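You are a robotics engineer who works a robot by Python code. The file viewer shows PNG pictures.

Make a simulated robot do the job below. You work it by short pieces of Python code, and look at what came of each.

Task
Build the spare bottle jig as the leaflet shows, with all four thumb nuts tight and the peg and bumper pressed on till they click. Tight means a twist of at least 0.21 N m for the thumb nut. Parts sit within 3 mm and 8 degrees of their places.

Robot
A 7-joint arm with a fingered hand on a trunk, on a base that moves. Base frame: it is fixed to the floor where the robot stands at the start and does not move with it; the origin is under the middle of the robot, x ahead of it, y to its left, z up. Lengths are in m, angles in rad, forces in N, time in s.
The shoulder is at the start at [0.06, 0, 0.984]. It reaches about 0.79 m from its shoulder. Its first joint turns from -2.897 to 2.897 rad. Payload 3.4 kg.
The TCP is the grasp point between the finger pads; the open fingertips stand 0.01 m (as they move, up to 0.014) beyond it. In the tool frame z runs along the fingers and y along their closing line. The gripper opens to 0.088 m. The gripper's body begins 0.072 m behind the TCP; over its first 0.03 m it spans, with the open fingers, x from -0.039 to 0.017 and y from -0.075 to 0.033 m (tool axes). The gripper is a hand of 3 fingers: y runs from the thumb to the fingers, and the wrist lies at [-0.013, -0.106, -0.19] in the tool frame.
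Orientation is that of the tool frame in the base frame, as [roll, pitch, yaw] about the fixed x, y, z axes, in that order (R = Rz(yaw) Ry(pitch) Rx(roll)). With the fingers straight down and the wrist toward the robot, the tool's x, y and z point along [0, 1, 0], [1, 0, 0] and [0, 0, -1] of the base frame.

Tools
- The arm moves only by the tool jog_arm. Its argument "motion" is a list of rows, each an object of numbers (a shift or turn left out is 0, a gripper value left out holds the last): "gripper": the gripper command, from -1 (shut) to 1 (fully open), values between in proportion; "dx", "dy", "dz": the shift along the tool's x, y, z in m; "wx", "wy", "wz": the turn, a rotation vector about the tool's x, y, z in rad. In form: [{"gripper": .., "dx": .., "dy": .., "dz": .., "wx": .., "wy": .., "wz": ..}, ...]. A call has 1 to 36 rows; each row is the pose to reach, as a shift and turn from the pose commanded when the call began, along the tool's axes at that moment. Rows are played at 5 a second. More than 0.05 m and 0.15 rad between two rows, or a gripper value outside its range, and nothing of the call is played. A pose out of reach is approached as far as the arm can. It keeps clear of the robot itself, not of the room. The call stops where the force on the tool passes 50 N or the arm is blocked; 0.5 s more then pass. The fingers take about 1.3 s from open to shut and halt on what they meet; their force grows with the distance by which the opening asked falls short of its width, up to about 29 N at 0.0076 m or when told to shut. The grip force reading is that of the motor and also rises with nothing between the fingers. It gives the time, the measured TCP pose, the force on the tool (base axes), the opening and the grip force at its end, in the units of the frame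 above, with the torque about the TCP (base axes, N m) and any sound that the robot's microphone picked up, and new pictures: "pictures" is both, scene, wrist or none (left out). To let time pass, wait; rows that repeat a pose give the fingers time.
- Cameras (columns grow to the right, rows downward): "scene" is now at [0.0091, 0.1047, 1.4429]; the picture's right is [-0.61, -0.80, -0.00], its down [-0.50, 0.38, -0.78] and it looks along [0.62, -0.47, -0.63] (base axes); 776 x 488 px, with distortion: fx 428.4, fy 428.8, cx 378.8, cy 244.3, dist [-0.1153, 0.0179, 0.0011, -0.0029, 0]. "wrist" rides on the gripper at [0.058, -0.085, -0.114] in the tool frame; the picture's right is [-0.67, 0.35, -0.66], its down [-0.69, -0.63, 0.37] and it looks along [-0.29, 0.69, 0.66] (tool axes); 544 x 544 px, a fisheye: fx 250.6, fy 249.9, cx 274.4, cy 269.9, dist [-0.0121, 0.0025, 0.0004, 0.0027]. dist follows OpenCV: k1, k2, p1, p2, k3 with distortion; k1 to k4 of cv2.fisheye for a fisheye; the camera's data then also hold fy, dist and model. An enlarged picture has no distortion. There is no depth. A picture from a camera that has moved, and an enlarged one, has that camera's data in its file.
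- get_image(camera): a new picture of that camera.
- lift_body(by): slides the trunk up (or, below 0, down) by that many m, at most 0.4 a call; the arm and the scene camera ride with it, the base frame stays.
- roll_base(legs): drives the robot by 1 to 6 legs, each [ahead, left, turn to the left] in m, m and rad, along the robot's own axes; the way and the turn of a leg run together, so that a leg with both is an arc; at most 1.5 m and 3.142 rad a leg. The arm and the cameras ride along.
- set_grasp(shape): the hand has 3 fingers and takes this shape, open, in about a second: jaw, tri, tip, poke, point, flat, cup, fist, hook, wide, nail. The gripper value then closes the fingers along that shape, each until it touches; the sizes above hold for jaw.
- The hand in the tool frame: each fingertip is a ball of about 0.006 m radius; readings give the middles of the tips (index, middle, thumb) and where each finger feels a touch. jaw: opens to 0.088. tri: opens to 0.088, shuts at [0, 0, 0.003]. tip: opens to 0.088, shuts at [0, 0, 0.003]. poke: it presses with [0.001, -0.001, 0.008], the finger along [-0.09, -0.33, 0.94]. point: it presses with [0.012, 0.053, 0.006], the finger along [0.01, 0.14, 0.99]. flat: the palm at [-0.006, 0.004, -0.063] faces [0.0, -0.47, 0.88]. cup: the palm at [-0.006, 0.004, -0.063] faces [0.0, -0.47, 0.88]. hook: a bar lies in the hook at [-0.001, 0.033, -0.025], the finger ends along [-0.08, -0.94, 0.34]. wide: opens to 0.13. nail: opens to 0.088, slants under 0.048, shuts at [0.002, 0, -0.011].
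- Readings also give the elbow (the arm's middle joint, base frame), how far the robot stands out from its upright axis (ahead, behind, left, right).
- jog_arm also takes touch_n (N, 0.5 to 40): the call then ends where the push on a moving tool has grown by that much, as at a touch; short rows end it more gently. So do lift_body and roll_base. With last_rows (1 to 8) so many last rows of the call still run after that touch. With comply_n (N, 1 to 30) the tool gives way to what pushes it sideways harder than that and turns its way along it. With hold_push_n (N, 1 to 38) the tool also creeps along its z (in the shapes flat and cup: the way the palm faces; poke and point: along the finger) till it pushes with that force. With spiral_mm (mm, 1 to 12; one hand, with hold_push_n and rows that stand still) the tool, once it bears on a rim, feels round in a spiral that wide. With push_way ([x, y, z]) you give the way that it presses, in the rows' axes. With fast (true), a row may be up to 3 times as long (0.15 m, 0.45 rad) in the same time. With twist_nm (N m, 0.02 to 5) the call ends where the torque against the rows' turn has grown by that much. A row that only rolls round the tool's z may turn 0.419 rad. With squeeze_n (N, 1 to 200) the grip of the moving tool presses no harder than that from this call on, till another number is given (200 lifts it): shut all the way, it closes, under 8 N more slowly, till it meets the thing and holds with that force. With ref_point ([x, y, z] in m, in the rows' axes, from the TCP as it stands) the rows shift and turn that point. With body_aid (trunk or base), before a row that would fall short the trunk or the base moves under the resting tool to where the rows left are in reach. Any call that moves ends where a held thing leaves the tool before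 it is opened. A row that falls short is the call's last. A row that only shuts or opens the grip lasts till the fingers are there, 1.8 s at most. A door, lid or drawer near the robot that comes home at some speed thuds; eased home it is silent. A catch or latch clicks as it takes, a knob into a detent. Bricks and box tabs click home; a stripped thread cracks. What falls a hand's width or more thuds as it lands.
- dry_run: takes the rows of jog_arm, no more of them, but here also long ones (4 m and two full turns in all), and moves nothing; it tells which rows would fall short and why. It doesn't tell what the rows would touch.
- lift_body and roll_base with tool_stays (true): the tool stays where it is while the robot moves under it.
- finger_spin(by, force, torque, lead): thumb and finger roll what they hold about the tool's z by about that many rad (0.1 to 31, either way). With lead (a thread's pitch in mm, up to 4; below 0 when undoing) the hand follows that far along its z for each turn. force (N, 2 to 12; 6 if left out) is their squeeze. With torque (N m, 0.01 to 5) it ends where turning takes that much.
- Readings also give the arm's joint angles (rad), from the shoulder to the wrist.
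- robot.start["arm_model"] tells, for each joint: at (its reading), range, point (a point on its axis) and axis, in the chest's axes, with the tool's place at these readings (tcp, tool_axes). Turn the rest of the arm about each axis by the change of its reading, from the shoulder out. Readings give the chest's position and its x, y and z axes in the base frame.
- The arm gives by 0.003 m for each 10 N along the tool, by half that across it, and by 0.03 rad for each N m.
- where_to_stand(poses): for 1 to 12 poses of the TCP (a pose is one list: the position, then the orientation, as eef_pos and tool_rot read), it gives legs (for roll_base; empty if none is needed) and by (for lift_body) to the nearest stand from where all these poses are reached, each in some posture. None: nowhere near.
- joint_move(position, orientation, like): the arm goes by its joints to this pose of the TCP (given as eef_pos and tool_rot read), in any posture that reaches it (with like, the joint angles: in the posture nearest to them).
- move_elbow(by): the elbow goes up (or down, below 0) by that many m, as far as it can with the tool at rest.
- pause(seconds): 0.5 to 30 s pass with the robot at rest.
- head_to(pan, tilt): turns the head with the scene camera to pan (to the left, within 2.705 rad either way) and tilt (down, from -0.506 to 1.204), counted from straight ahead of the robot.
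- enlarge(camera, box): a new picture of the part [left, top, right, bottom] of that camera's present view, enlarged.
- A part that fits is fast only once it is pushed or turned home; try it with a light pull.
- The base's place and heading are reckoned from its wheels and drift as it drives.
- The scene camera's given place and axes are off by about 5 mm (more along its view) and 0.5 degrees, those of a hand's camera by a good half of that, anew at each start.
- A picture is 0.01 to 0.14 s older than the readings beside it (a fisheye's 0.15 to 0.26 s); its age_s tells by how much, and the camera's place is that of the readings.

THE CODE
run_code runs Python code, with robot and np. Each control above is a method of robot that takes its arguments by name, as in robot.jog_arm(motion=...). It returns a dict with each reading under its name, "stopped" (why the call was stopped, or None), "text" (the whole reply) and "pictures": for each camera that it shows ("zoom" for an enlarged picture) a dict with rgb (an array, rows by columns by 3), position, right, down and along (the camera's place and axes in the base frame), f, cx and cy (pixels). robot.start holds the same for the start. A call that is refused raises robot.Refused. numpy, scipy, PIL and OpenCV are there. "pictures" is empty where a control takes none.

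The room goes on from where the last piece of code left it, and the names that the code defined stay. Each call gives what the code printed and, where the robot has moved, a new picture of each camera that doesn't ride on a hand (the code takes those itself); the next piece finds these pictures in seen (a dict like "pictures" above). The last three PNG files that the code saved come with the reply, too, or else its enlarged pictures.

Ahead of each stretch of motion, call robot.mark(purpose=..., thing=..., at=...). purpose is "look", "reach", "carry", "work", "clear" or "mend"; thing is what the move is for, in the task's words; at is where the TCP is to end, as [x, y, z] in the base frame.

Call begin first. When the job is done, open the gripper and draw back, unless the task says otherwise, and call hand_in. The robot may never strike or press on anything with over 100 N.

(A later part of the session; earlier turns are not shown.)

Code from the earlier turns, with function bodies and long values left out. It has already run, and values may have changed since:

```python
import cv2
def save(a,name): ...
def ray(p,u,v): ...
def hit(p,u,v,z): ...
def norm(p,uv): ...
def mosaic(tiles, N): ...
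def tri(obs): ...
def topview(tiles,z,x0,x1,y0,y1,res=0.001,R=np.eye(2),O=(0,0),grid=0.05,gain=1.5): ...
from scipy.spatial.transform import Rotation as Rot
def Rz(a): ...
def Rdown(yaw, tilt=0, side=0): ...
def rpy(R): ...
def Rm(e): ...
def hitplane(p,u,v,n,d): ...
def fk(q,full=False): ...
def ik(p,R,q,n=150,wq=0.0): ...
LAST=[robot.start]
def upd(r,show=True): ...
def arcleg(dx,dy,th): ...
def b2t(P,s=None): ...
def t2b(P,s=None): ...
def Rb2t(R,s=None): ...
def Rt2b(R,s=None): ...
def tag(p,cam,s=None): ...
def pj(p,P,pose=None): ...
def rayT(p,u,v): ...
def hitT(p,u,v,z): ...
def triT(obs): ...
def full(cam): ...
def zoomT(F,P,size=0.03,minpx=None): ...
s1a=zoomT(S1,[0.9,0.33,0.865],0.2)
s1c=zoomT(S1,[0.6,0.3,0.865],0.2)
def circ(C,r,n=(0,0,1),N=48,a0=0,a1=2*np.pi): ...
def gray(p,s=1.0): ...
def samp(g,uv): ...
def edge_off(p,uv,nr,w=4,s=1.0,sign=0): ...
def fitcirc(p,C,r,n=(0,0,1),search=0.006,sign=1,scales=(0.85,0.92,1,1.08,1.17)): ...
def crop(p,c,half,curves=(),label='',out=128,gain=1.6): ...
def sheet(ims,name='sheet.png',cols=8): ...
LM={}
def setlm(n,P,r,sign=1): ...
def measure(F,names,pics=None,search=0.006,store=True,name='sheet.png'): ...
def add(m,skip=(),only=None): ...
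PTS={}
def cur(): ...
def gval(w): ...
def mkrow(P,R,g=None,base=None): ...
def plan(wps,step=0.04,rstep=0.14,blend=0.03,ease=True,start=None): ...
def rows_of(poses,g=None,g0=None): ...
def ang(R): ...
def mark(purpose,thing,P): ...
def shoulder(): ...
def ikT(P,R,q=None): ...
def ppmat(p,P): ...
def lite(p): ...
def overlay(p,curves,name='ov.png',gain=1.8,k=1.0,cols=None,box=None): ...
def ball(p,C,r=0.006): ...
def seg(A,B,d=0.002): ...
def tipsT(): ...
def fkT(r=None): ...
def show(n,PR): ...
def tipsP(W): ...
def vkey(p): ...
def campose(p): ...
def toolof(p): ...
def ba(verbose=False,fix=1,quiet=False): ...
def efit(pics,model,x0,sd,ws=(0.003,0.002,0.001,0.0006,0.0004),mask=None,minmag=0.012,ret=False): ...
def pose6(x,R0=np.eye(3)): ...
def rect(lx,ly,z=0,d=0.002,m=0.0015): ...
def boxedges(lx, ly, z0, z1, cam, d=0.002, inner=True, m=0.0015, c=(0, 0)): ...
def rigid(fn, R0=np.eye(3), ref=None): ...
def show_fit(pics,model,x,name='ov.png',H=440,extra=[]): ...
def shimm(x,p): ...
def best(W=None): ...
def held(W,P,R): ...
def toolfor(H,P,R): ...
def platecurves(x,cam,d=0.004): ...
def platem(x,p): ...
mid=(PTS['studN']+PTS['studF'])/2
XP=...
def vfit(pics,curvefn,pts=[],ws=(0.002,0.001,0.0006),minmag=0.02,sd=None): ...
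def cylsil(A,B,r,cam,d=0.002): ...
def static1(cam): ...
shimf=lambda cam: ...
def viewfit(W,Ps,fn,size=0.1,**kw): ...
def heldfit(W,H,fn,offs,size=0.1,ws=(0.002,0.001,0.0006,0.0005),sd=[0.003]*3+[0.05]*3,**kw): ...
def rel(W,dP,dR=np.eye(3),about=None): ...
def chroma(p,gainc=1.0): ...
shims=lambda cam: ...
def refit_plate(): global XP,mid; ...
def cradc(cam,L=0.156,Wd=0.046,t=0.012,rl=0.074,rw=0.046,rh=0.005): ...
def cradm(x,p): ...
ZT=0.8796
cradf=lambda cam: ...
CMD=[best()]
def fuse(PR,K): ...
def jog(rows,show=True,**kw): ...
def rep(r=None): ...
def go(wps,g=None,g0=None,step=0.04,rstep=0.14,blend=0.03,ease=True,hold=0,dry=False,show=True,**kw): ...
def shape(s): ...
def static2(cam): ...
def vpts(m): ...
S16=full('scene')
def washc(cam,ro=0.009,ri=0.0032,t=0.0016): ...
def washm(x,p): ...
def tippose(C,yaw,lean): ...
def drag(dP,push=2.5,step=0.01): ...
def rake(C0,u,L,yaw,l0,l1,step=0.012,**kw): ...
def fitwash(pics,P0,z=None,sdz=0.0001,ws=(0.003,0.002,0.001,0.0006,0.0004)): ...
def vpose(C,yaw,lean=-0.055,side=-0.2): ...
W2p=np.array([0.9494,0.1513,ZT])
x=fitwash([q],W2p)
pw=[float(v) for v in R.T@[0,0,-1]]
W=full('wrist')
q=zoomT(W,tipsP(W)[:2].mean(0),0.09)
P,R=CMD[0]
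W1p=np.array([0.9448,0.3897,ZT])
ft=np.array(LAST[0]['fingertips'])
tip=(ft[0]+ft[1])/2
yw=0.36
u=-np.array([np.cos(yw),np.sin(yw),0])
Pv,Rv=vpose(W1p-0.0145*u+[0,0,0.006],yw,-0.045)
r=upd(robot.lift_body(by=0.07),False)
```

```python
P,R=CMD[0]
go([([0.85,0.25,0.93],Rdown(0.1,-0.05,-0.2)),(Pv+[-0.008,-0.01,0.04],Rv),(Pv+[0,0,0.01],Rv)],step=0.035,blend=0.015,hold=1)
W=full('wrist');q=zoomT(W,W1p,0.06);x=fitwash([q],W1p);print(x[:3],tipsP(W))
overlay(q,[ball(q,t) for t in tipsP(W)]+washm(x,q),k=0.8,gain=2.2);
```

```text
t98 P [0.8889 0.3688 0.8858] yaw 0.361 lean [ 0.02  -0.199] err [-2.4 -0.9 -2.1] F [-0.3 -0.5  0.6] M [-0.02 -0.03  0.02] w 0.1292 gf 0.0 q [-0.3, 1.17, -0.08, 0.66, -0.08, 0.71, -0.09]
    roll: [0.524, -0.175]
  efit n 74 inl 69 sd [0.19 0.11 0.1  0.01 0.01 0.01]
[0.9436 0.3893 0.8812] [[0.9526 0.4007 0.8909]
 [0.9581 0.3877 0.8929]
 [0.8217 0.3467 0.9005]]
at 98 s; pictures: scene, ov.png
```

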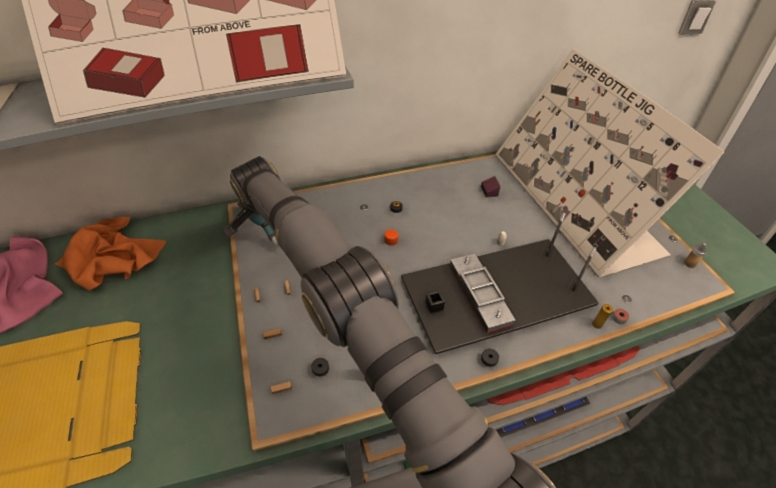

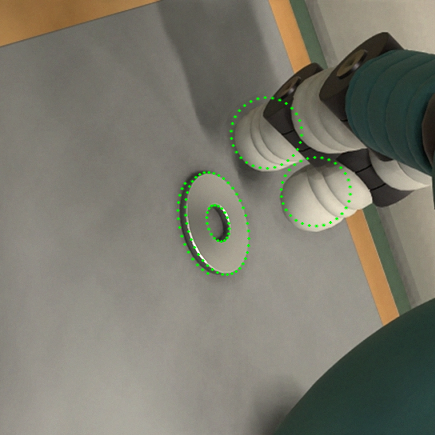

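```python
P,R=CMD[0]
r=go([(P-0.001*u+[0,0,-0.003],R),(P-0.001*u+[0,0,-0.015],R)],step=0.002,blend=0.001,ease=False,touch_n=3)
if 'touch: [[' in r['text']:
    P,R=CMD[0];pw=[float(v) for v in R.T@[0,0,-1]]
    mark('carry','washer',P+0.072*np.array([-0.96,-0.28,0]))
    r=jog([mkrow(P+np.array([-0.96,-0.28,0])*s,R,base=CMD[0]) for s in (0.002,0.006,0.011,0.017,0.024,0.032,0.04,0.048,0.056,0.064,0.07,0.072)],hold_push_n=3,push_way=pw)
W=full('wrist');q=zoomT(W,tipsP(W)[:2].mean(0),0.09)
overlay(q,[ball(q,t) for t in tipsP(W)],k=0.7,gain=2.2);
```

```text
t100 STOP: stopped in row 8: the force on the tool changed by as much as was asked; the commanded pos P [0.8911 0.3688 0.8757] yaw 0.361 lean [ 0.023 -0.2  ] err [0. 0. 0.] F [0.2 0.5 0.9] M [ 0.02 -0.04 -0.02] w 0.1303 gf 0.1 q [-0.3, 1.2, -0.08, 0.63, -0.08, 0.7, -0.09]
    touch: [[0.0067, 0.0693, -0.0076], [-0.0059, 0.075, -0.0055], -] | roll: [0.524, -0.175]
t103 P [0.8221 0.3491 0.8761] yaw 0.359 lean [ 0.027 -0.198] err [0. 0. 0.] F [1.1 0.4 3.1] M [ 0.09 -0.2   0.01] w 0.1295 gf 0.1 q [-0.35, 0.81, -0.12, 1.34, -0.1, 0.39, -0.04]
    touch: [[0.006, 0.0706, -0.0085], [-0.0067, 0.0729, -0.006], -] | roll: [1.396, -1.047]
at 103 s; pictures: scene, ov.png
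```

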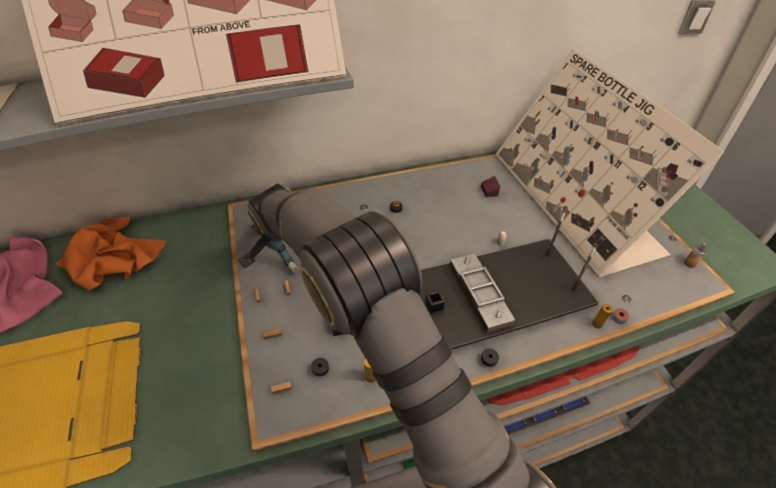

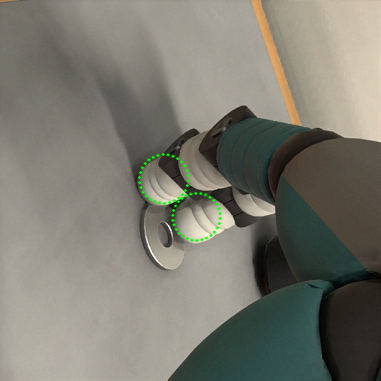

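```python
P,R=CMD[0]
Wc=tipsP(W)[:2].mean(0)+0.0105*u;print(Wc)
mark('reach','washer',[Wc[0],Wc[1],ZT-0.004])
go([(P+[0.004,0.001,0.012],R),([Wc[0]-0.01,Wc[1],0.905],Rdown(0.2))],step=0.025,rstep=0.1,blend=0.01,show=False)
shape('nail')
jog([dict(gripper=gval(0.03))],show=False)
go([([Wc[0],Wc[1],ZT+0.008],Rdown(0.2))],step=0.012,hold=1)
print(LAST[0]['fingertips'])
W=full('wrist');q=zoomT(W,np.r_[Wc[:2],ZT],0.06);x=fitwash([q],Wc);Pt,Rt=toolof(W);print(x[:3],Pt,Rt.T@(x[:3]-Pt))
overlay(q,[ball(q,t) for t in tipsP(W)]+washm(x,q),k=0.9,gain=2.2);
```

```text
[0.8786 0.3709 0.8839]
t108 P [0.8763 0.3732 0.8858] yaw 0.203 lean [-0.009 -0.008] err [-1.8  1.1 -2.3] F [-0.1 -0.1 -0.3] M [-0.03 -0.02  0.03] w 0.0298 gf 0.1 q [-0.27, 1.04, -0.06, 0.89, 0.02, 0.57, 0.05]
    roll: [0.698, -0.524]
[[0.0005, 0.0204, -0.0101], [-0.0081, -0.0025, -0.0394], [0.0003, -0.0218, -0.0107]]
  efit n 74 inl 68 sd [0.13 0.11 0.1  0.01 0.01 0.01]
[0.881  0.3674 0.8812] [0.875  0.3716 0.8853] [-0.0053  0.005   0.0041]
at 108 s; pictures: scene, ov.png
```

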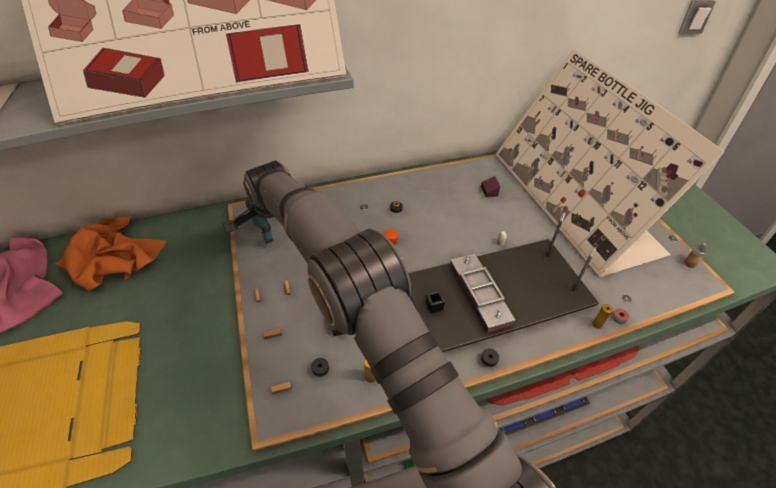

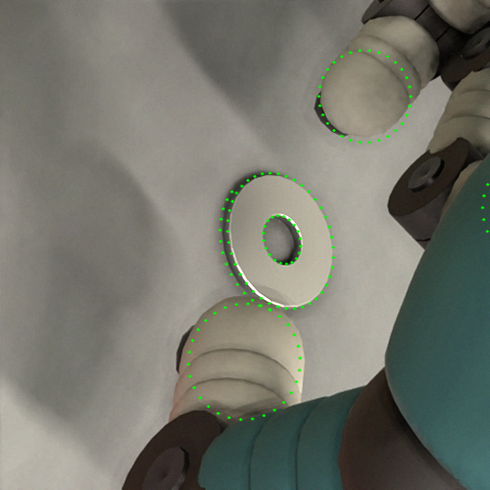

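```python
fuse(toolof(W),0.4);R=Rdown(0.2)
Pg=x[:3]-R@[0.0012,-0.0004,0];Pg[2]=ZT+0.001
go([(Pg,R)],step=0.006,show=False)
r=go([(Pg-[0,0,0.009],R)],step=0.002,ease=False,touch_n=3)
def washtool(W,zc,P0=None,sdz=0.0001,size=0.05,show=True):
    # washer centre in the tool frame, its top at tool depth zc
    Pt,Rt=toolof(W);P0=Pt+Rt@[0,0,zc] if P0 is None else P0;q=zoomT(W,P0,size)
    x=fitwash([q],P0,z=(Pt+Rt@[0,0,zc])[2],sdz=sdz);c=Rt.T@(x[:3]-Pt);print('in tool',c)
    if show: overlay(q,[ball(q,t) for t in tipsP(W)]+washm(x,q),k=0.8,gain=2.0)
    return c
W=full('wrist');c=washtool(W,-0.0052);print(LAST[0]['fingertips'])
```

```text
t111 STOP: stopped in row 5: the force on the tool changed by as much as was asked; the commanded pos P [0.8829 0.3662 0.8744] yaw 0.196 lean [0.002 0.001] err [0. 0. 0.] F [1.  0.1 1.1] M [-0.02 -0.03 -0.02] w 0.0303 gf 0.0 q [-0.26, 1.07, -0.06, 0.88, 0.02, 0.55, 0.04]
    touch: [[0.0039, 0.019, -0.0035], -, -] | roll: [0.698, -0.524]
  efit n 74 inl 73 sd [0.13 0.09 0.1  0.01 0.01 0.01]
in tool [ 0.0006  0.0011 -0.0052]
[[0.0005, 0.0204, -0.0101], [-0.0081, -0.0025, -0.0394], [0.0003, -0.0218, -0.0107]]
at 111 s; pictures: scene, ov.png
```

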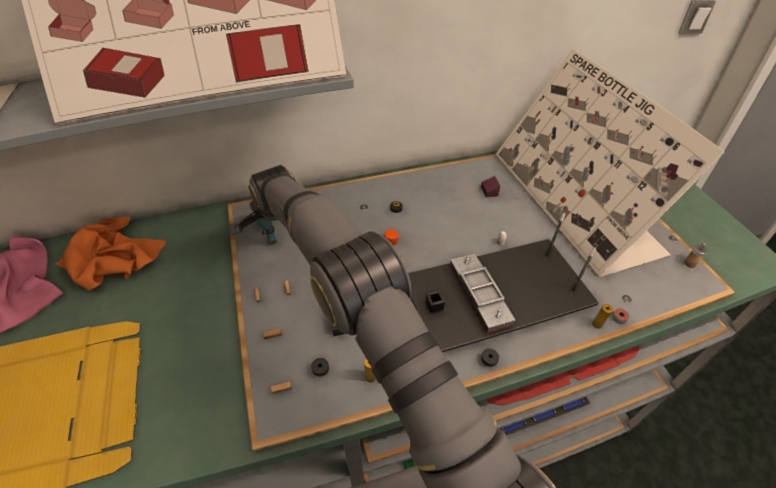

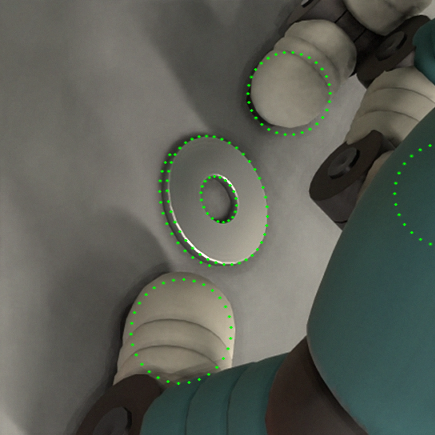

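```python
r=jog([dict(wx=-0.008),dict(wx=-0.008),dict(wx=-0.008,gripper=-1.0)]+[dict(wx=-0.008)]*5,squeeze_n=5,hold_push_n=3)
print(r['fingertips'])
```

```text
t113 P [0.884  0.366  0.8748] yaw 0.196 lean [0.002 0.001] err [0. 0. 0.] F [ 1.1 -0.4  3.1] M [0.03 0.01 0.  ] w 0.011 gf 5.2 q [-0.26, 1.07, -0.05, 0.88, 0.02, 0.55, 0.04]
    mean force: [1.29, -0.28, 2.95] | touch: [[0.0006, 0.006, -0.0051], -, [-0.0009, -0.0097, -0.0047]] | roll: [0.698, -0.524]
[[0.0033, 0.0101, -0.0108], [-0.0077, -0.003, -0.0457], [0.0018, -0.0158, -0.0109]]
at 113 s; pictures: scene
```

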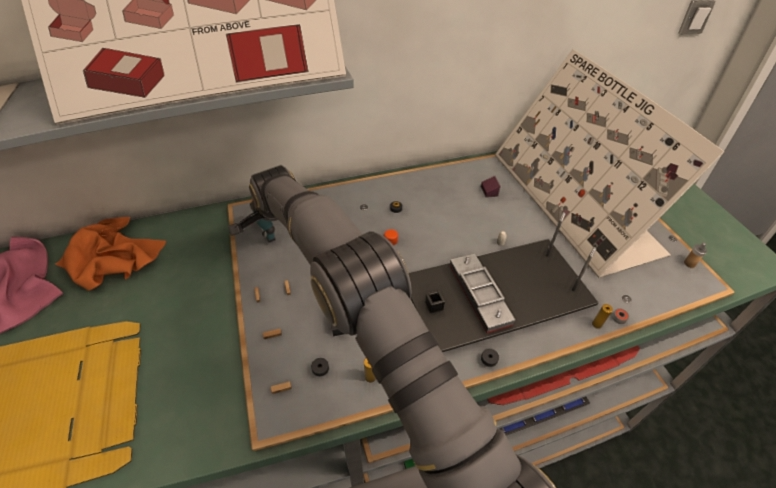

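```python
mark('carry','washer',PTS['studF']-[0,0,0.012])
r=jog([dict(dz=-0.003),dict(dz=-0.008),dict(dz=-0.016),dict(dz=-0.024),dict(dz=-0.032)])
print(r['fingertips'])
W=full('wrist');Pt,Rt=toolof(W);q=zoomT(W,Pt+Rt@[0,0,-0.005],0.04)
overlay(q,[],k=0.9,gain=2.0);
```

```text
t115 P [0.8812 0.3643 0.9051] yaw 0.196 lean [ 0.003 -0.   ] err [-2.1 -0.9 -1.3] F [-1.1  0.3  0.3] M [ 0.03 -0.03  0.03] w 0.0104 gf 4.5 q [-0.26, 1.02, -0.06, 0.87, 0.02, 0.61, 0.04]
    touch: [[-0.0009, 0.0058, -0.0052], -, [0.0, -0.0102, -0.0047]] | roll: [0.698, -0.524]
[[0.0033, 0.0101, -0.0108], [-0.0088, -0.0034, -0.0473], [0.0018, -0.0158, -0.0109]]
at 115 s; pictures: scene, ov.png
```

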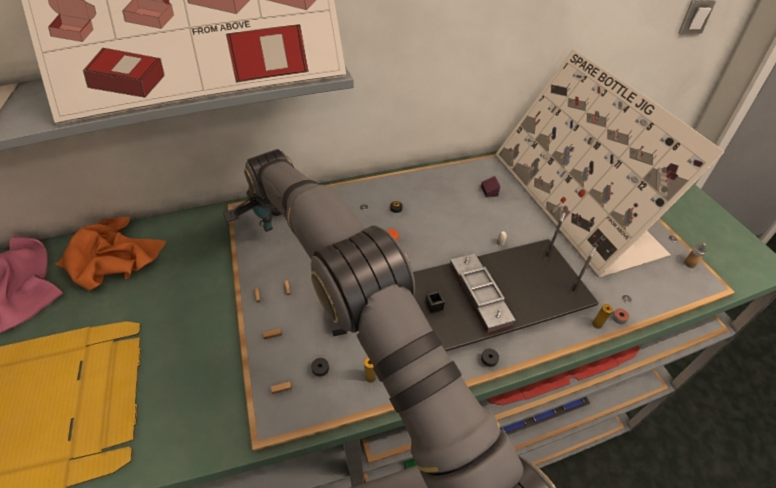

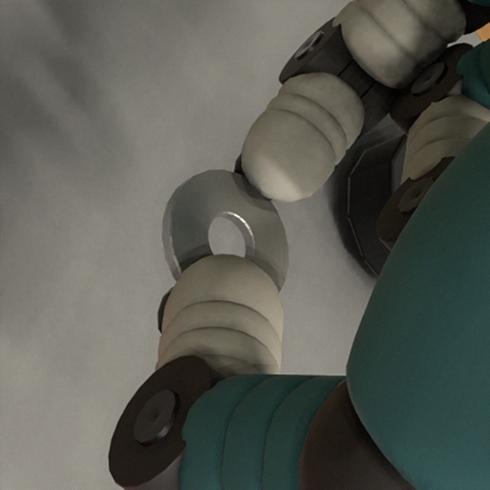

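```python
washf=lambda cam:washc(cam,0.009,0.0032,0.0014)
Hw=(np.array([0.0005,-0.002,-0.0055]),np.diag([1,-1,-1.]))
P_,R_,qs,mdl,x=heldfit(W,Hw,washf,[[0,0,0]],size=0.04,sd=[0.002,0.001,0.0007,0.1,0.1,1e-4]);Hw=held(W,P_,R_)
im0=overlay(qs[0],mdl(x,qs[0]),None,k=400/544)
Rq=Rdown(1.3);Pq=PTS['studF']+[0,0,0.009]-Rq@Hw[0]
P,R=CMD[0]
go([([0.84,0.31,0.945],Rdown(0.35)),([0.70,0.08,0.95],Rdown(1.1)),(Pq+[0,0,0.008],Rq),(Pq,Rq)],step=0.035,blend=0.02,hold=1)
def look2(P,size=0.04,names=('nut4','blueN','blkN','spL','nut3')):
    W=full('wrist');S=full('scene');return W,S,zoomT(W,P,size),zoomT(S,P,size)
W,S,qw,qs_=look2(PTS['studF']+[0,0,0.003])
save(np.concatenate([im0,overlay(qw,[circ(PTS['studF'],0.002,N=16)],None,k=400/544),overlay(qs_,[circ(PTS['studF'],0.002,N=16)],None,k=2,box=[288,143,488,343])],1),'ov.png')
```

```text
efit n 67 inl 52 sd [ 0.55  0.25  0.63 28.08 23.84  0.1 ]
part [0.8783 0.3672 0.9103] rot [-0.0189  0.1135  1.7657] in tool [ 0.0017 -0.002  -0.0051]
t119 P [0.6637 0.025  0.9237] yaw 1.302 lean [0.007 0.006] err [-1.5  3.4 -2.8] F [-0.1  0.4  0.3] M [-0.03 -0.01 -0.01] w 0.0101 gf 2.6 q [1.02, 0.81, 0.61, 1.33, 0.21, 1.29, -1.9]
    touch: [[0.0016, 0.0069, -0.0036], -, [0.0001, -0.0097, -0.0053]] | roll: [1.571, -1.396]
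at 119 s; pictures: scene, ov.png
```

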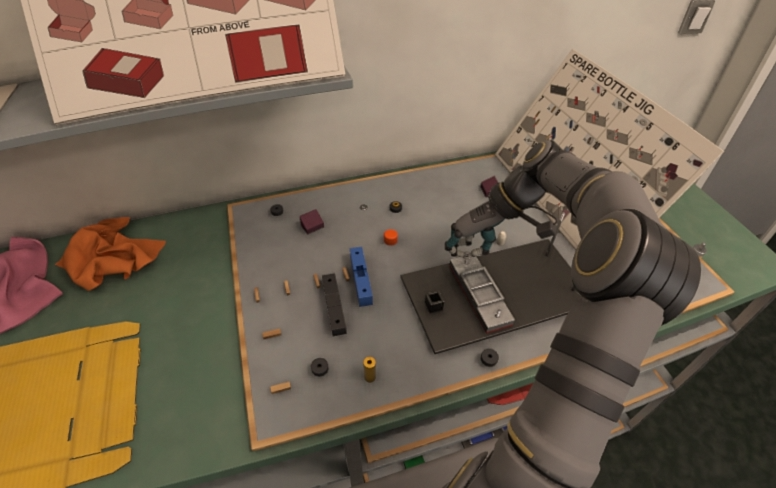

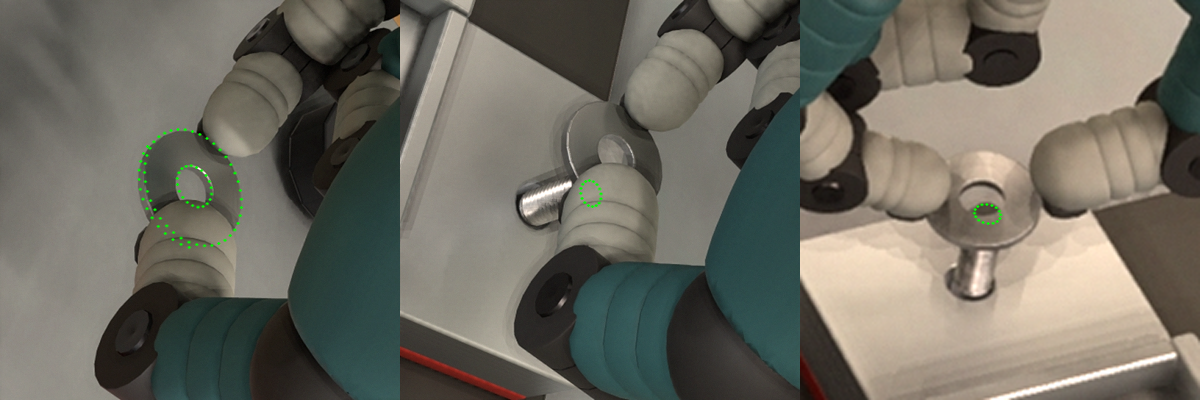

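```python
SL=['nut4','blueN','blueF','blkN','spL','nut1','nut3']
def sloc(S,names=None,search=0.005):
    ms=measure(S,names or SL,search=search,name=None)[0]
    ms={n:o for n,o in ms.items() if o['res']<0.35 and abs(o['r']/LM[n]['r']-1)<0.14 and o['score']>0.08}
    vpts(ms);print('   used',list(ms));return ms
ms=sloc(S)
qc=zoomT(S16,[0.6,0.02,0.9],0.17) if False else zoomT(S,[0.6,0.02,0.9],0.15)
XC=efit([qc],rigid(cradf),np.r_[mid[:2],0.9047,0,0,0],[0.001,0.001,0.0005,0.002,0.002,0.02],ws=(0.001,0.0006));print(XC)
def cradle_static(cam):
    P,R=pose6(XC);return [c@R.T+P for c in cradf(R.T@(cam-P))]
def studs_static(cam,z0=0.9075,z1=0.921):
    cs=[]
    for n in('studN','studF'): cs+=cylsil(np.r_[PTS[n][:2],z0],np.r_[PTS[n][:2],z1],0.003,cam,0.001)
    return cs
def static3(cam): return platecurves(XP,cam)+cradle_static(cam)+[circ(PTS['nut4'],0.0033,N=24)]
pv,cs=viewfit(W,[[0.66,0.02,0.9],[0.57,0.02,0.9],[0.68,-0.07,0.888],[0.6,0.11,0.9]],static3,size=0.09)
Pt,Rt=toolof(W);P0=Pt+Rt@Hw[0];best_=None
for tl in (-0.5,-0.25,0.25,0.5):
    R0_=Rot.from_rotvec(Rt[:,1]*tl).as_matrix();mdl=rigid(washf,R0_);x=efit([qw,qs_],mdl,np.r_[P0,0,0,0],[0.002]*3+[0.2,0.2,1e-4],ws=(0.002,0.0012,0.0007,0.0004));print(tl,x[:3],pose6(x,R0_)[1][:,2])
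```

```text
view [-0.6 -0.3  0.   0.  -0.   0.2] res 0.12
   used ['nut4', 'blueN', 'blueF', 'blkN', 'spL', 'nut1', 'nut3']
  efit n 380 inl 355 sd [0.23 0.18 0.36 1.62 1.29 0.9 ]
[ 0.6022  0.0208  0.9053 -0.0004  0.0003 -0.0021]
  efit n 455 inl 368 sd [0.8  1.32 0.59 0.23 0.16 0.11]
  view corr [-2.2 -2.3 -0.1 -0.2 -0.2 -0.9] was [0. 0. 0. 0. 0. 0.]
  efit n 138 inl 104 sd [ 0.14  0.08  0.14 21.6  17.53  0.1 ]
-0.5 [0.6614 0.0236 0.9291] [-0.1023  0.1559  0.9825]
  efit n 139 inl 115 sd [ 0.13  0.08  0.14 21.11 17.21  0.1 ]
-0.25 [0.6617 0.0237 0.9289] [-0.085   0.1232  0.9887]
  efit n 133 inl 107 sd [ 0.13  0.09  0.15 19.78 17.28  0.1 ]
0.25 [0.6619 0.0235 0.9286] [-0.064   0.0458  0.9969]
  efit n 118 inl 89 sd [ 0.18  0.12  0.2  17.93 15.51  0.1 ]
0.5 [0.6625 0.0227 0.9281] [ 0.3858 -0.1906  0.9027]
at 119 s; pictures: 434_zoom.png, 435_zoom.png, 436_zoom.png
```

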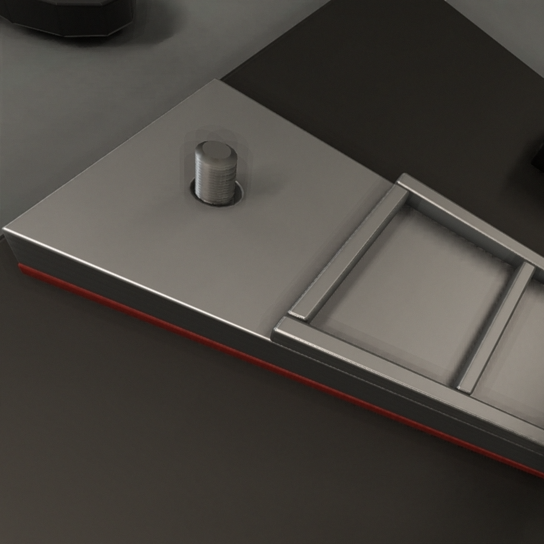

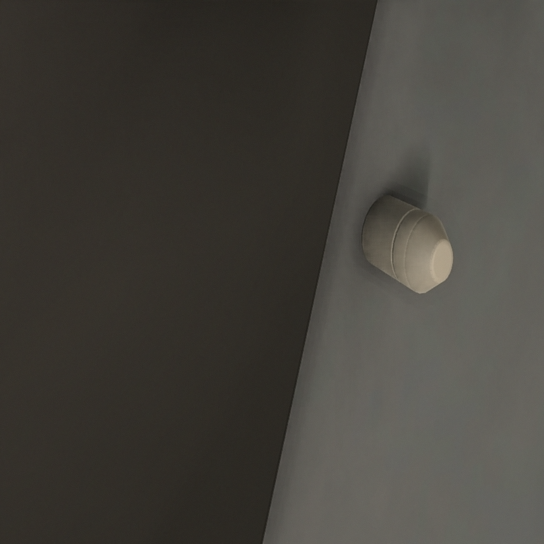

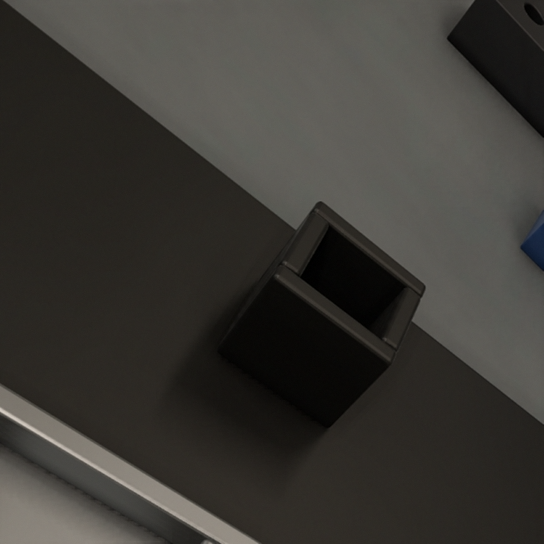

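```python
def blank(): save(np.zeros((8,8,3)),'n.png')
def duo(pics,curves,P,half=0.016,out=360,name='ov.png',extra=None,gain=1.8):
    ims=[]
    for p in pics:
        c=pj(p,P);hp=half*ppmat(p,P);k=out/(2*hp);M=np.array([[k,0,out/2-c[0]*k],[0,k,out/2-c[1]*k]])
        im=np.clip(cv2.warpAffine(p['rgb'],M,(out,out),flags=cv2.INTER_CUBIC).astype(float)*gain,0,255).astype(np.uint8)
        for cs,col in ((curves(p) if curves else [],(0,255,0)),(extra(p) if extra else [],(0,200,255))):
            for C in cs:
                for q in np.atleast_2d(pj(p,C)):
                    q=M@np.append(q,1)
                    if np.abs(q).max()<3000: cv2.circle(im,(int(q[0]*16),int(q[1]*16)),12,col,-1,cv2.LINE_AA,4)
        ims.append(im);p['M']=M
    save(np.concatenate(ims,1),name)
def unM(p,u,v): return (p,*((np.array([u,v])-p['M'][:,2])/p['M'][0,0]))
R0_=Rot.from_rotvec(Rt[:,1]*-0.15).as_matrix();mdl=rigid(washf,R0_);x=efit([qw,qs_],mdl,np.r_[0.6617,0.0237,0.9289,0,0,0],[0.002]*3+[0.2,0.2,1e-4],ws=(0.001,0.0006,0.0004));P_,R_=pose6(x,R0_);print(P_,R_[:,2],Rt.T@(P_-Pt))
duo([qw,qs_],lambda p:mdl(x,p),P_-[0,0,0.005],0.02,out=440,extra=lambda p:studs_static(campose(p)[1])+[circ(PTS['studF'],0.002,N=16)])
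```

```text
efit n 141 inl 114 sd [ 0.13  0.08  0.14 20.2  16.97  0.1 ]
[0.6616 0.0237 0.9289] [-0.0919  0.1357  0.9865] [ 0.002  -0.0012 -0.0048]
at 119 s; pictures: ov.png
```

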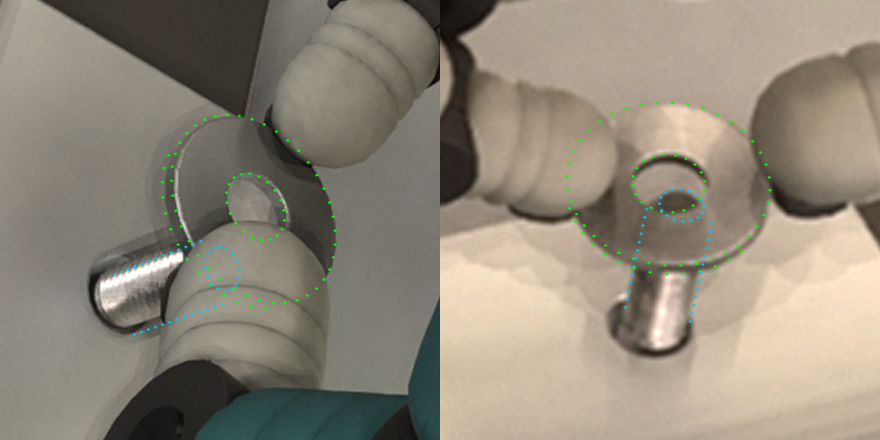

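```python
def fitstud(pics,n,z0=0.9085,z1=0.9205):
    m=lambda x,p:cylsil([x[0],x[1],z0],[x[0],x[1],z1],0.003,campose(p)[1],0.0007)
    return efit(pics,m,PTS[n][:2],[0.0006]*2,ws=(0.001,0.0006,0.0004))
sF=fitstud([qw,qs_],'studF',z1=0.915);print(sF,PTS['studF'])
def nudge(d,W=None,step=0.003,dR=None,about=None,**kw):
    P,R=CMD[0]
    if dR is not None:
        c=P if about is None else about;P=c+dR@(P-c);R=dR@R
    return go([(P+np.array(d),R)],step=step,rstep=0.05,**kw)
def residual(W):
    # how far the tool is from the commanded pose, as seen
    return toolof(W)[0]-CMD[0][0]
print(residual(W))
Hw=held(W,P_,R_)
d=np.r_[sF-P_[:2],0.9224+0.0045-P_[2]]
nudge(d,hold=1)
W,S,qw,qs_=look2(PTS['studF']+[0,0,0.003]);sloc(S)
pv,cs=viewfit(W,[[0.66,0.02,0.9],[0.57,0.02,0.9],[0.68,-0.07,0.888],[0.6,0.11,0.9]],static3,size=0.09)
def fit_held2(W,H,fn,pics,sd,ws=(0.0015,0.001,0.0006,0.0004)):
    Pt,Rt=toolof(W);P=Pt+Rt@H[0];R=Rt@H[1];mdl=rigid(fn,R);x=efit(pics,mdl,np.r_[P,0,0,0],sd,ws=ws);P,R=pose6(x,R)
    print('part',P,'axis',R[:,2],'in tool',Rt.T@(P-Pt));return P,R,(lambda p:mdl(x,p))
P_,R_,cv=fit_held2(W,Hw,washf,[qw,qs_],[0.001]*3+[0.1,0.1,1e-4]);sF=fitstud([qw,qs_],'studF',z1=0.915);print(sF)
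duo([qw,qs_],cv,P_-[0,0,0.005],0.02,out=400,extra=lambda p:studs_static(campose(p)[1])+[circ(PTS['studF'],0.002,N=16)])
```

```text
efit n 35 inl 30 sd [0.14 0.1 ]
[0.664  0.0202] [0.6639 0.0203 0.9225]
[-0.0019  0.0021 -0.0018]
t120 P [0.6676 0.0197 0.9222] yaw 1.302 lean [0.007 0.006] err [-0.4  1.  -1.9] F [-0.2  0.3  0.5] M [-0.02 -0.01 -0.04] w 0.0092 gf 3.4 q [1.01, 0.83, 0.61, 1.3, 0.2, 1.3, -1.9]
    touch: [[-0.0008, 0.0062, -0.0055], -, [-0.0012, -0.0105, -0.0044]] | roll: [1.571, -1.222]
  view [-0.6 -0.2  0.3 -0.   0.   0.2] res 0.1
   used ['nut4', 'blueN', 'blueF', 'blkN', 'spL', 'nut1', 'nut3']
  efit n 564 inl 465 sd [0.9  1.32 0.62 0.23 0.18 0.11]
  view corr [ 5.7  3.7 -0.2 -0.1  1.4 -1.3] was [0. 0. 0. 0. 0. 0.]
  efit n 137 inl 107 sd [ 0.14  0.09  0.15 21.87 18.7   0.1 ]
part [0.6645 0.0178 0.9274] axis [-0.1203  0.0891  0.9887] in tool [ 0.0017 -0.0015 -0.0042]
  efit n 35 inl 29 sd [0.14 0.11]
[0.6642 0.02  ]
at 120 s; pictures: scene, ov.png
```

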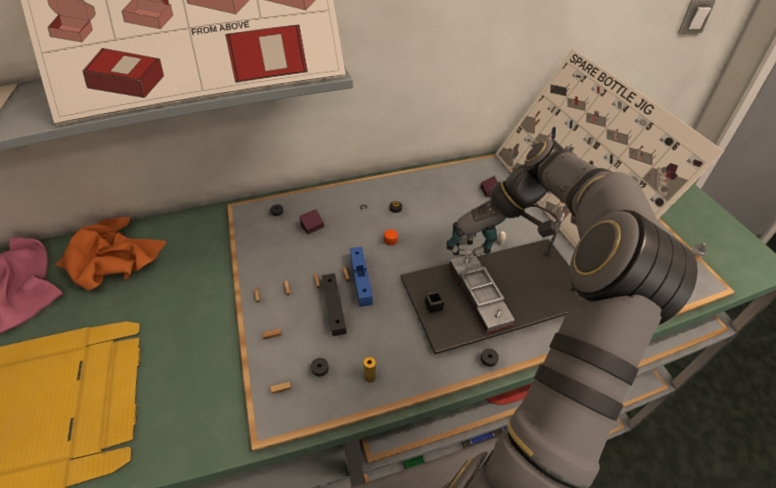

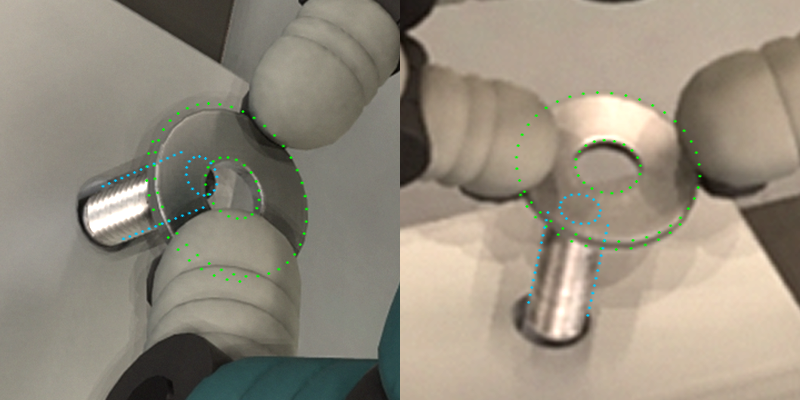

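```python
Hw=held(W,P_,R_);fuse(toolof(W),0.7)
def locboth(P,PVs,static,size=0.04,vsize=0.09):
    W,S,qw,qs_=look2(P,size);sloc(S);viewfit(W,PVs,static,size=vsize);return W,S,qw,qs_
PV3=[[0.66,0.02,0.9],[0.57,0.02,0.9],[0.68,-0.07,0.888],[0.6,0.11,0.9]]
nudge(np.r_[sF-P_[:2],-0.001],hold=2)
W,S,qw,qs_=locboth(PTS['studF']+[0,0,0.003],PV3,static3)
P_,R_,cv=fit_held2(W,Hw,washf,[qw,qs_],[0.001]*3+[0.1,0.1,1e-4]);sF=fitstud([qw,qs_],'studF',z1=0.915);print(sF)
duo([qw,qs_],cv,P_-[0,0,0.005],0.02,out=400,extra=lambda p:studs_static(campose(p)[1])+[circ(PTS['studF'],0.002,N=16)])
```

```text
t121 P [0.6674 0.021  0.9214] yaw 1.302 lean [0.007 0.006] err [ 1.5  0.2 -0.7] F [-0.8  0.5  0. ] M [-0.01  0.02  0.01] w 0.0092 gf 2.4 q [1.01, 0.83, 0.61, 1.3, 0.2, 1.3, -1.9]
    mean force: [0.22, 0.04, 0.44] | touch: [[-0.0011, 0.0059, -0.0047], -, [-0.0012, -0.0108, -0.0054]] | roll: [1.571, -1.396]
  view [-0.5 -0.2  0.4  0.   0.1  0.2] res 0.1
   used ['nut4', 'blueN', 'blueF', 'blkN', 'spL', 'nut1', 'nut3']
  efit n 562 inl 450 sd [0.83 1.31 0.6  0.23 0.16 0.11]
  view corr [ 7.2  3.8  1.  -0.8  2.5 -0.2] was [0. 0. 0. 0. 0. 0.]
  efit n 139 inl 115 sd [ 0.14  0.08  0.15 21.79 17.69  0.1 ]
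part [0.6651 0.0184 0.9259] axis [-0.1234  0.064   0.9903] in tool [ 0.0012 -0.0016 -0.0039]
  efit n 33 inl 24 sd [0.15 0.12]
[0.6641 0.02  ]
at 121 s; pictures: scene, ov.png
```

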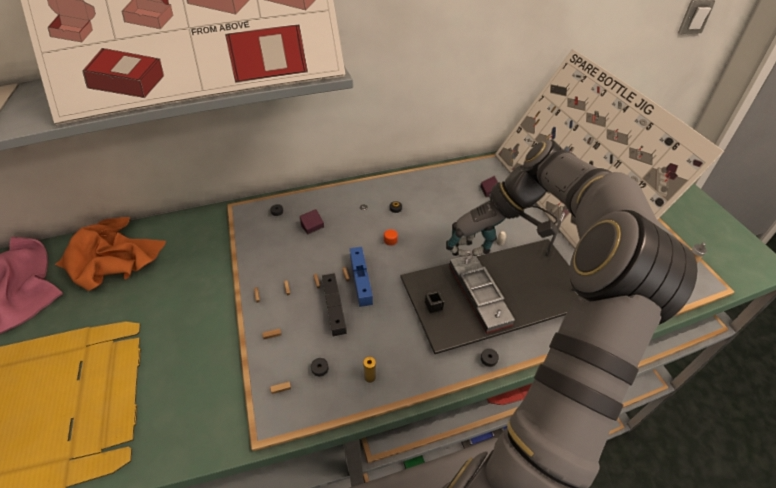

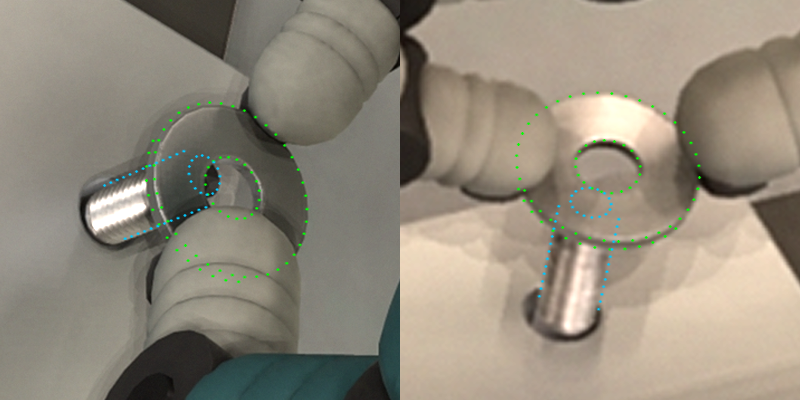

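```python
Hw=held(W,P_,R_)
nudge([-0.0012,0.0017,-0.0003],hold=1)
W,S,qw,qs_=locboth(PTS['studF']+[0,0,0.003],PV3,static3)
P_,R_,cv=fit_held2(W,Hw,washf,[qw,qs_],[0.001]*3+[0.1,0.1,1e-4]);sF=fitstud([qw,qs_],'studF',z1=0.915);print(sF)
duo([qw,qs_],cv,P_-[0,0,0.005],0.02,out=300,extra=lambda p:studs_static(campose(p)[1])+[circ(PTS['studF'],0.002,N=16)])
```

```text
t122 P [0.6672 0.0217 0.921 ] yaw 1.302 lean [0.007 0.006] err [ 1.5 -0.5 -0.8] F [0.8 0.2 0.1] M [0.01 0.02 0.  ] w 0.0092 gf 3.1 q [1.02, 0.82, 0.61, 1.31, 0.2, 1.29, -1.91]
    touch: [[-0.001, 0.0063, -0.005], -, [-0.0018, -0.0112, -0.005]] | roll: [1.571, -1.396]
  view [-0.4 -0.1  0.2  0.   0.1  0.2] res 0.12
   used ['nut4', 'blueN', 'blueF', 'blkN', 'spL', 'nut1', 'nut3']
  efit n 558 inl 437 sd [0.85 1.3  0.61 0.22 0.16 0.11]
  view corr [ 7.3  3.   0.6 -0.5  2.2 -0.4] was [0. 0. 0. 0. 0. 0.]
  efit n 139 inl 117 sd [ 0.13  0.08  0.13 19.21 17.71  0.1 ]
part [0.6649 0.0192 0.9251] axis [-0.1352  0.0229  0.9906] in tool [ 0.001  -0.0015 -0.0034]
  efit n 35 inl 32 sd [0.13 0.1 ]
[0.664 0.02 ]
at 122 s; pictures: scene, ov.png
```

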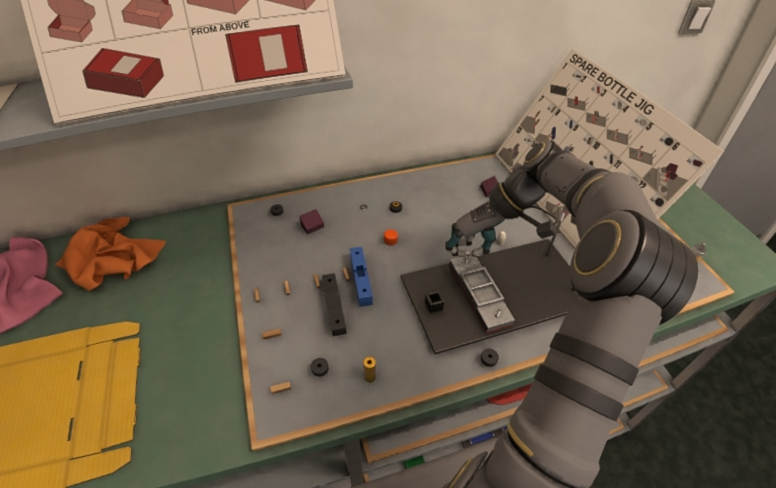

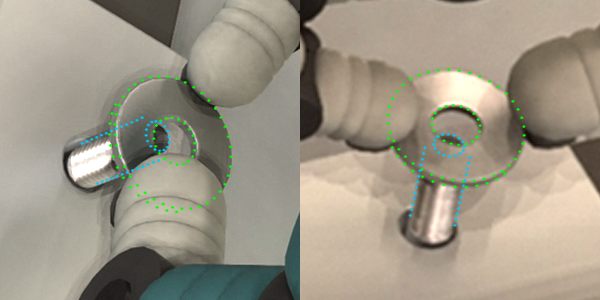

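```python
Hw=held(W,P_,R_);P,R=CMD[0]
go([(P+[-0.0007,0.0006,-0.0008],R),(P+[-0.0007,0.0006,-0.005],R)],step=0.001,blend=0.0002,ease=False)
W,S,qw,qs_=look2(PTS['studF']);duo([qw,qs_],None,PTS['studF'],0.02,out=340)
```

```text
t123 P [0.6659 0.0238 0.9169] yaw 1.302 lean [0.007 0.006] err [ 0.7  0.6 -0.2] F [ 0.2 -0.9 -0.8] M [ 0.01 -0.03  0.  ] w 0.0092 gf 2.7 q [1.02, 0.83, 0.61, 1.32, 0.2, 1.28, -1.91]
    touch: [[-0.001, 0.0057, -0.0044], -, [-0.0007, -0.0105, -0.0046]] | roll: [1.571, -1.396]
at 123 s; pictures: scene, ov.png
```

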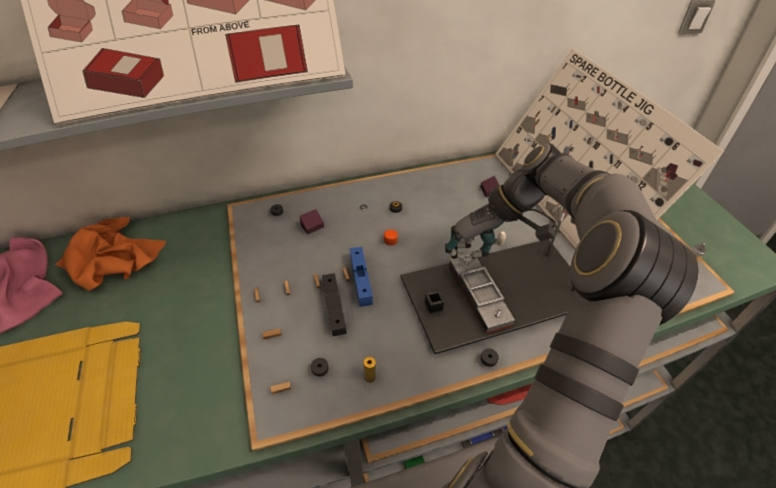

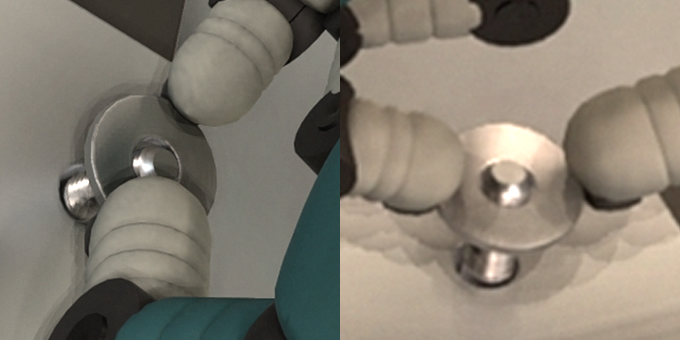

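```python
nudge([0,-0.0003,-0.009],step=0.003,show=False)
mark('clear','washer',CMD[0][0]+[0,0,0.04])
jog([dict(gripper=gval(0.03))],show=False)
P,R=CMD[0]
W2c=np.array([0.898,0.153,ZT])
mark('reach','washer',W2c-[0,0,0.004])
go([(P+[0,0,0.035],R),([0.80,0.10,0.945],Rdown(0.5)),(W2c+[0,0,0.025],Rdown(-0.03)),(W2c+[0,0,0.009],Rdown(-0.03))],step=0.035,blend=0.015,hold=2)
W=full('wrist');q=zoomT(W,W2c,0.06);x=fitwash([q],W2c,ws=(0.006,0.004,0.002,0.001,0.0005));Pt,Rt=toolof(W);print(x[:3],Pt,Rt.T@(x[:3]-Pt))
S=full('scene');q2=zoomT(S,PTS['studF'])
duo([q],lambda p:washm(x,p),x[:3],0.028,out=300);
if q2: duo([q2],None,PTS['studF']-[0,0,0.012],0.025,out=300,name='s1.png')
```

```text
t129 P [0.8986 0.1532 0.8889] yaw -0.027 lean [ 0.    -0.005] err [1.5 0.2 0.1] F [ 0.1 -0.4  0. ] M [-0.02 -0.01  0.  ] w 0.0304 gf 0.1 q [0.1, 1.04, -0.03, 0.88, 0.13, 0.57, -0.16]
    mean force: [0.14, -0.13, -0.15] | roll: [0.873, -0.524]
  efit n 69 inl 67 sd [0.12 0.11 0.1  0.01 0.01 0.01]
[0.8974 0.1525 0.8812] [0.8987 0.1529 0.8887] [-0.0004 -0.0013  0.0076]
at 129 s; pictures: scene, ov.png, s1.png
```

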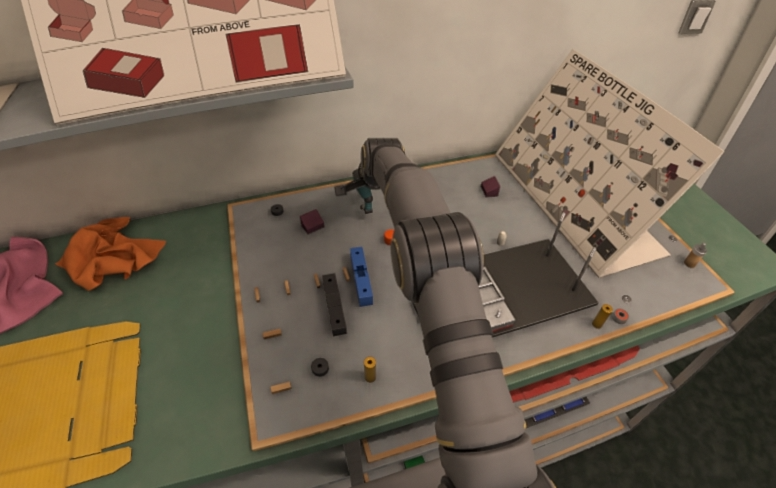

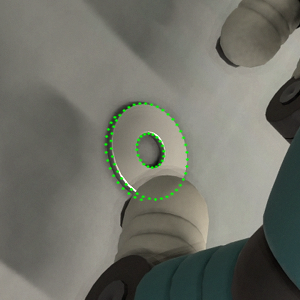

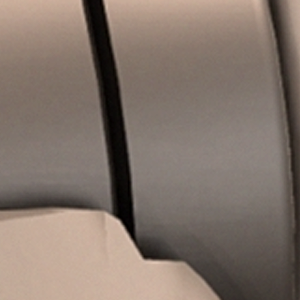

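```python
def touchdown(P,R,depth=0.009,n=3):
    return go([(np.array(P),R),(np.array(P)-[0,0,depth],R)],step=0.003,blend=0.001,ease=False,touch_n=n)
def pinch_washer(W,x,yaw):
    fuse(toolof(W),0.4);R=Rdown(yaw,-0.008)
    Pg=x[:3]-R@[0.0006,-0.0008,0];Pg[2]=ZT+0.001
    r=touchdown(Pg,R,0.01)
    if 'touch: [' not in r['text']: print('no touch');return
    r=jog([dict(),dict(),dict(gripper=-1.0)]+[dict()]*5,squeeze_n=5,hold_push_n=3)
    return r
r=pinch_washer(W,x,-0.03)
if r and 0.007<r['grip_width']<0.016:
    mark('carry','washer',PTS['studN']-[0,0,0.012])
    r=jog([dict(dz=-0.003),dict(dz=-0.008),dict(dz=-0.016),dict(dz=-0.024),dict(dz=-0.032)])
    if not r['stopped']:
        Rq=Rdown(1.2);Pq=PTS['studN']+[0,0,0.008]-Rq@np.array([0.001,-0.0015,-0.0045])
        go([([0.84,0.14,0.945],Rdown(0.15)),([0.58,0.04,0.955],Rdown(1.1)),(Pq+[0,0,0.014],Rq),(Pq,Rq)],step=0.035,blend=0.015,hold=3)
        PV3N=[[0.66,0.02,0.9],[0.55,0.02,0.9],[0.53,-0.05,0.888],PTS['nut4'],[0.6,0.11,0.9]]
        W,S,qw,qs_=locboth(PTS['studN']+[0,0,0.003],PV3N,static3)
        P_,R_,cv=fit_held2(W,Hw,washf,[qw,qs_],[0.002]*3+[0.15,0.15,1e-4],ws=(0.002,0.0015,0.001,0.0006,0.0004));sN=fitstud([qw,qs_],'studN',z1=0.915);print(sN,residual(W))
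        duo([qw,qs_],cv,P_-[0,0,0.005],0.02,out=340,extra=lambda p:studs_static(campose(p)[1])+[circ(PTS['studN'],0.002,N=16)])
        duo([zoomT(S,PTS['studF'])],None,PTS['studF']-[0,0,0.012],0.025,out=260,name='s1.png')
```

```text
t131 STOP: stopped in row 7: the force on the tool changed by as much as was asked; the commanded pos P [0.8991 0.1516 0.8758] yaw -0.036 lean [-0.005 -0.004] err [0. 0. 0.] F [-0.6  0.1  3.7] M [ 0.02 -0.03  0.01] w 0.0298 gf 0.0 q [0.1, 1.07, -0.04, 0.88, 0.13, 0.56, -0.15]
    touch: [[0.0034, 0.0172, -0.0044], -, -] | roll: [0.873, -0.524]
t134 P [0.8981 0.1512 0.8751] yaw -0.037 lean [-0.007 -0.002] err [0. 0. 0.] F [-1.3 -1.1  1.8] M [ 0.03 -0.02 -0.02] w 0.0124 gf 4.7 q [0.1, 1.07, -0.04, 0.88, 0.13, 0.56, -0.15]
    mean force: [-0.09, -0.37, 2.62] | touch: [[0.0032, 0.0075, -0.0052], -, [-0.0014, -0.012, -0.0053]] | roll: [0.873, -0.524]
t135 P [0.8973 0.1527 0.9057] yaw -0.035 lean [-0.007 -0.003] err [-0.9  1.6 -1.2] F [ 0.3  1.2 -0.4] M [0.01 0.02 0.02] w 0.0118 gf 4.8 q [0.09, 1.01, -0.04, 0.88, 0.12, 0.61, -0.14]
    touch: [[0.0011, 0.0073, -0.0053], -, [-0.0014, -0.0095, -0.005]] | roll: [0.873, -0.524]
t138 P [0.5409 0.0208 0.9259] yaw 1.205 lean [0.001 0.001] err [-0.1 -0.9 -0.1] F [ 0.2 -0.4  0.1] M [0.02 0.04 0.03] w 0.0117 gf 5.3 q [1.35, 0.44, 0.6, 1.87, 0.38, 1.19, -2.15]
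    mean force: [-0.41, 0.09, -0.78] | touch: [[0.0011, 0.0067, -0.005], -, [-0.002, -0.0101, -0.0061]] | roll: [5.061, -2.094]
  view [-0.6 -0.3  0.1  0.  -0.   0.2] res 0.11
   used ['nut4', 'blueN', 'blueF', 'blkN', 'spL', 'nut1', 'nut3']
  efit n 433 inl 298 sd [0.95 1.14 0.66 0.24 0.22 0.16]
  view corr [ 0.1  6.2  0.3 -1.4  0.7  0.5] was [0. 0. 0. 0. 0. 0.]
  efit n 137 inl 103 sd [ 0.12  0.08  0.14 19.16 17.71  0.1 ]
part [0.5381 0.0178 0.9317] axis [-0.0471  0.0857  0.9952] in tool [ 0.0014 -0.0021 -0.0063]
  efit n 32 inl 21 sd [0.15 0.12]
[0.5404 0.0201] [-0.0012 -0.002  -0.0004]
at 138 s; pictures: scene, ov.png, s1.png
```

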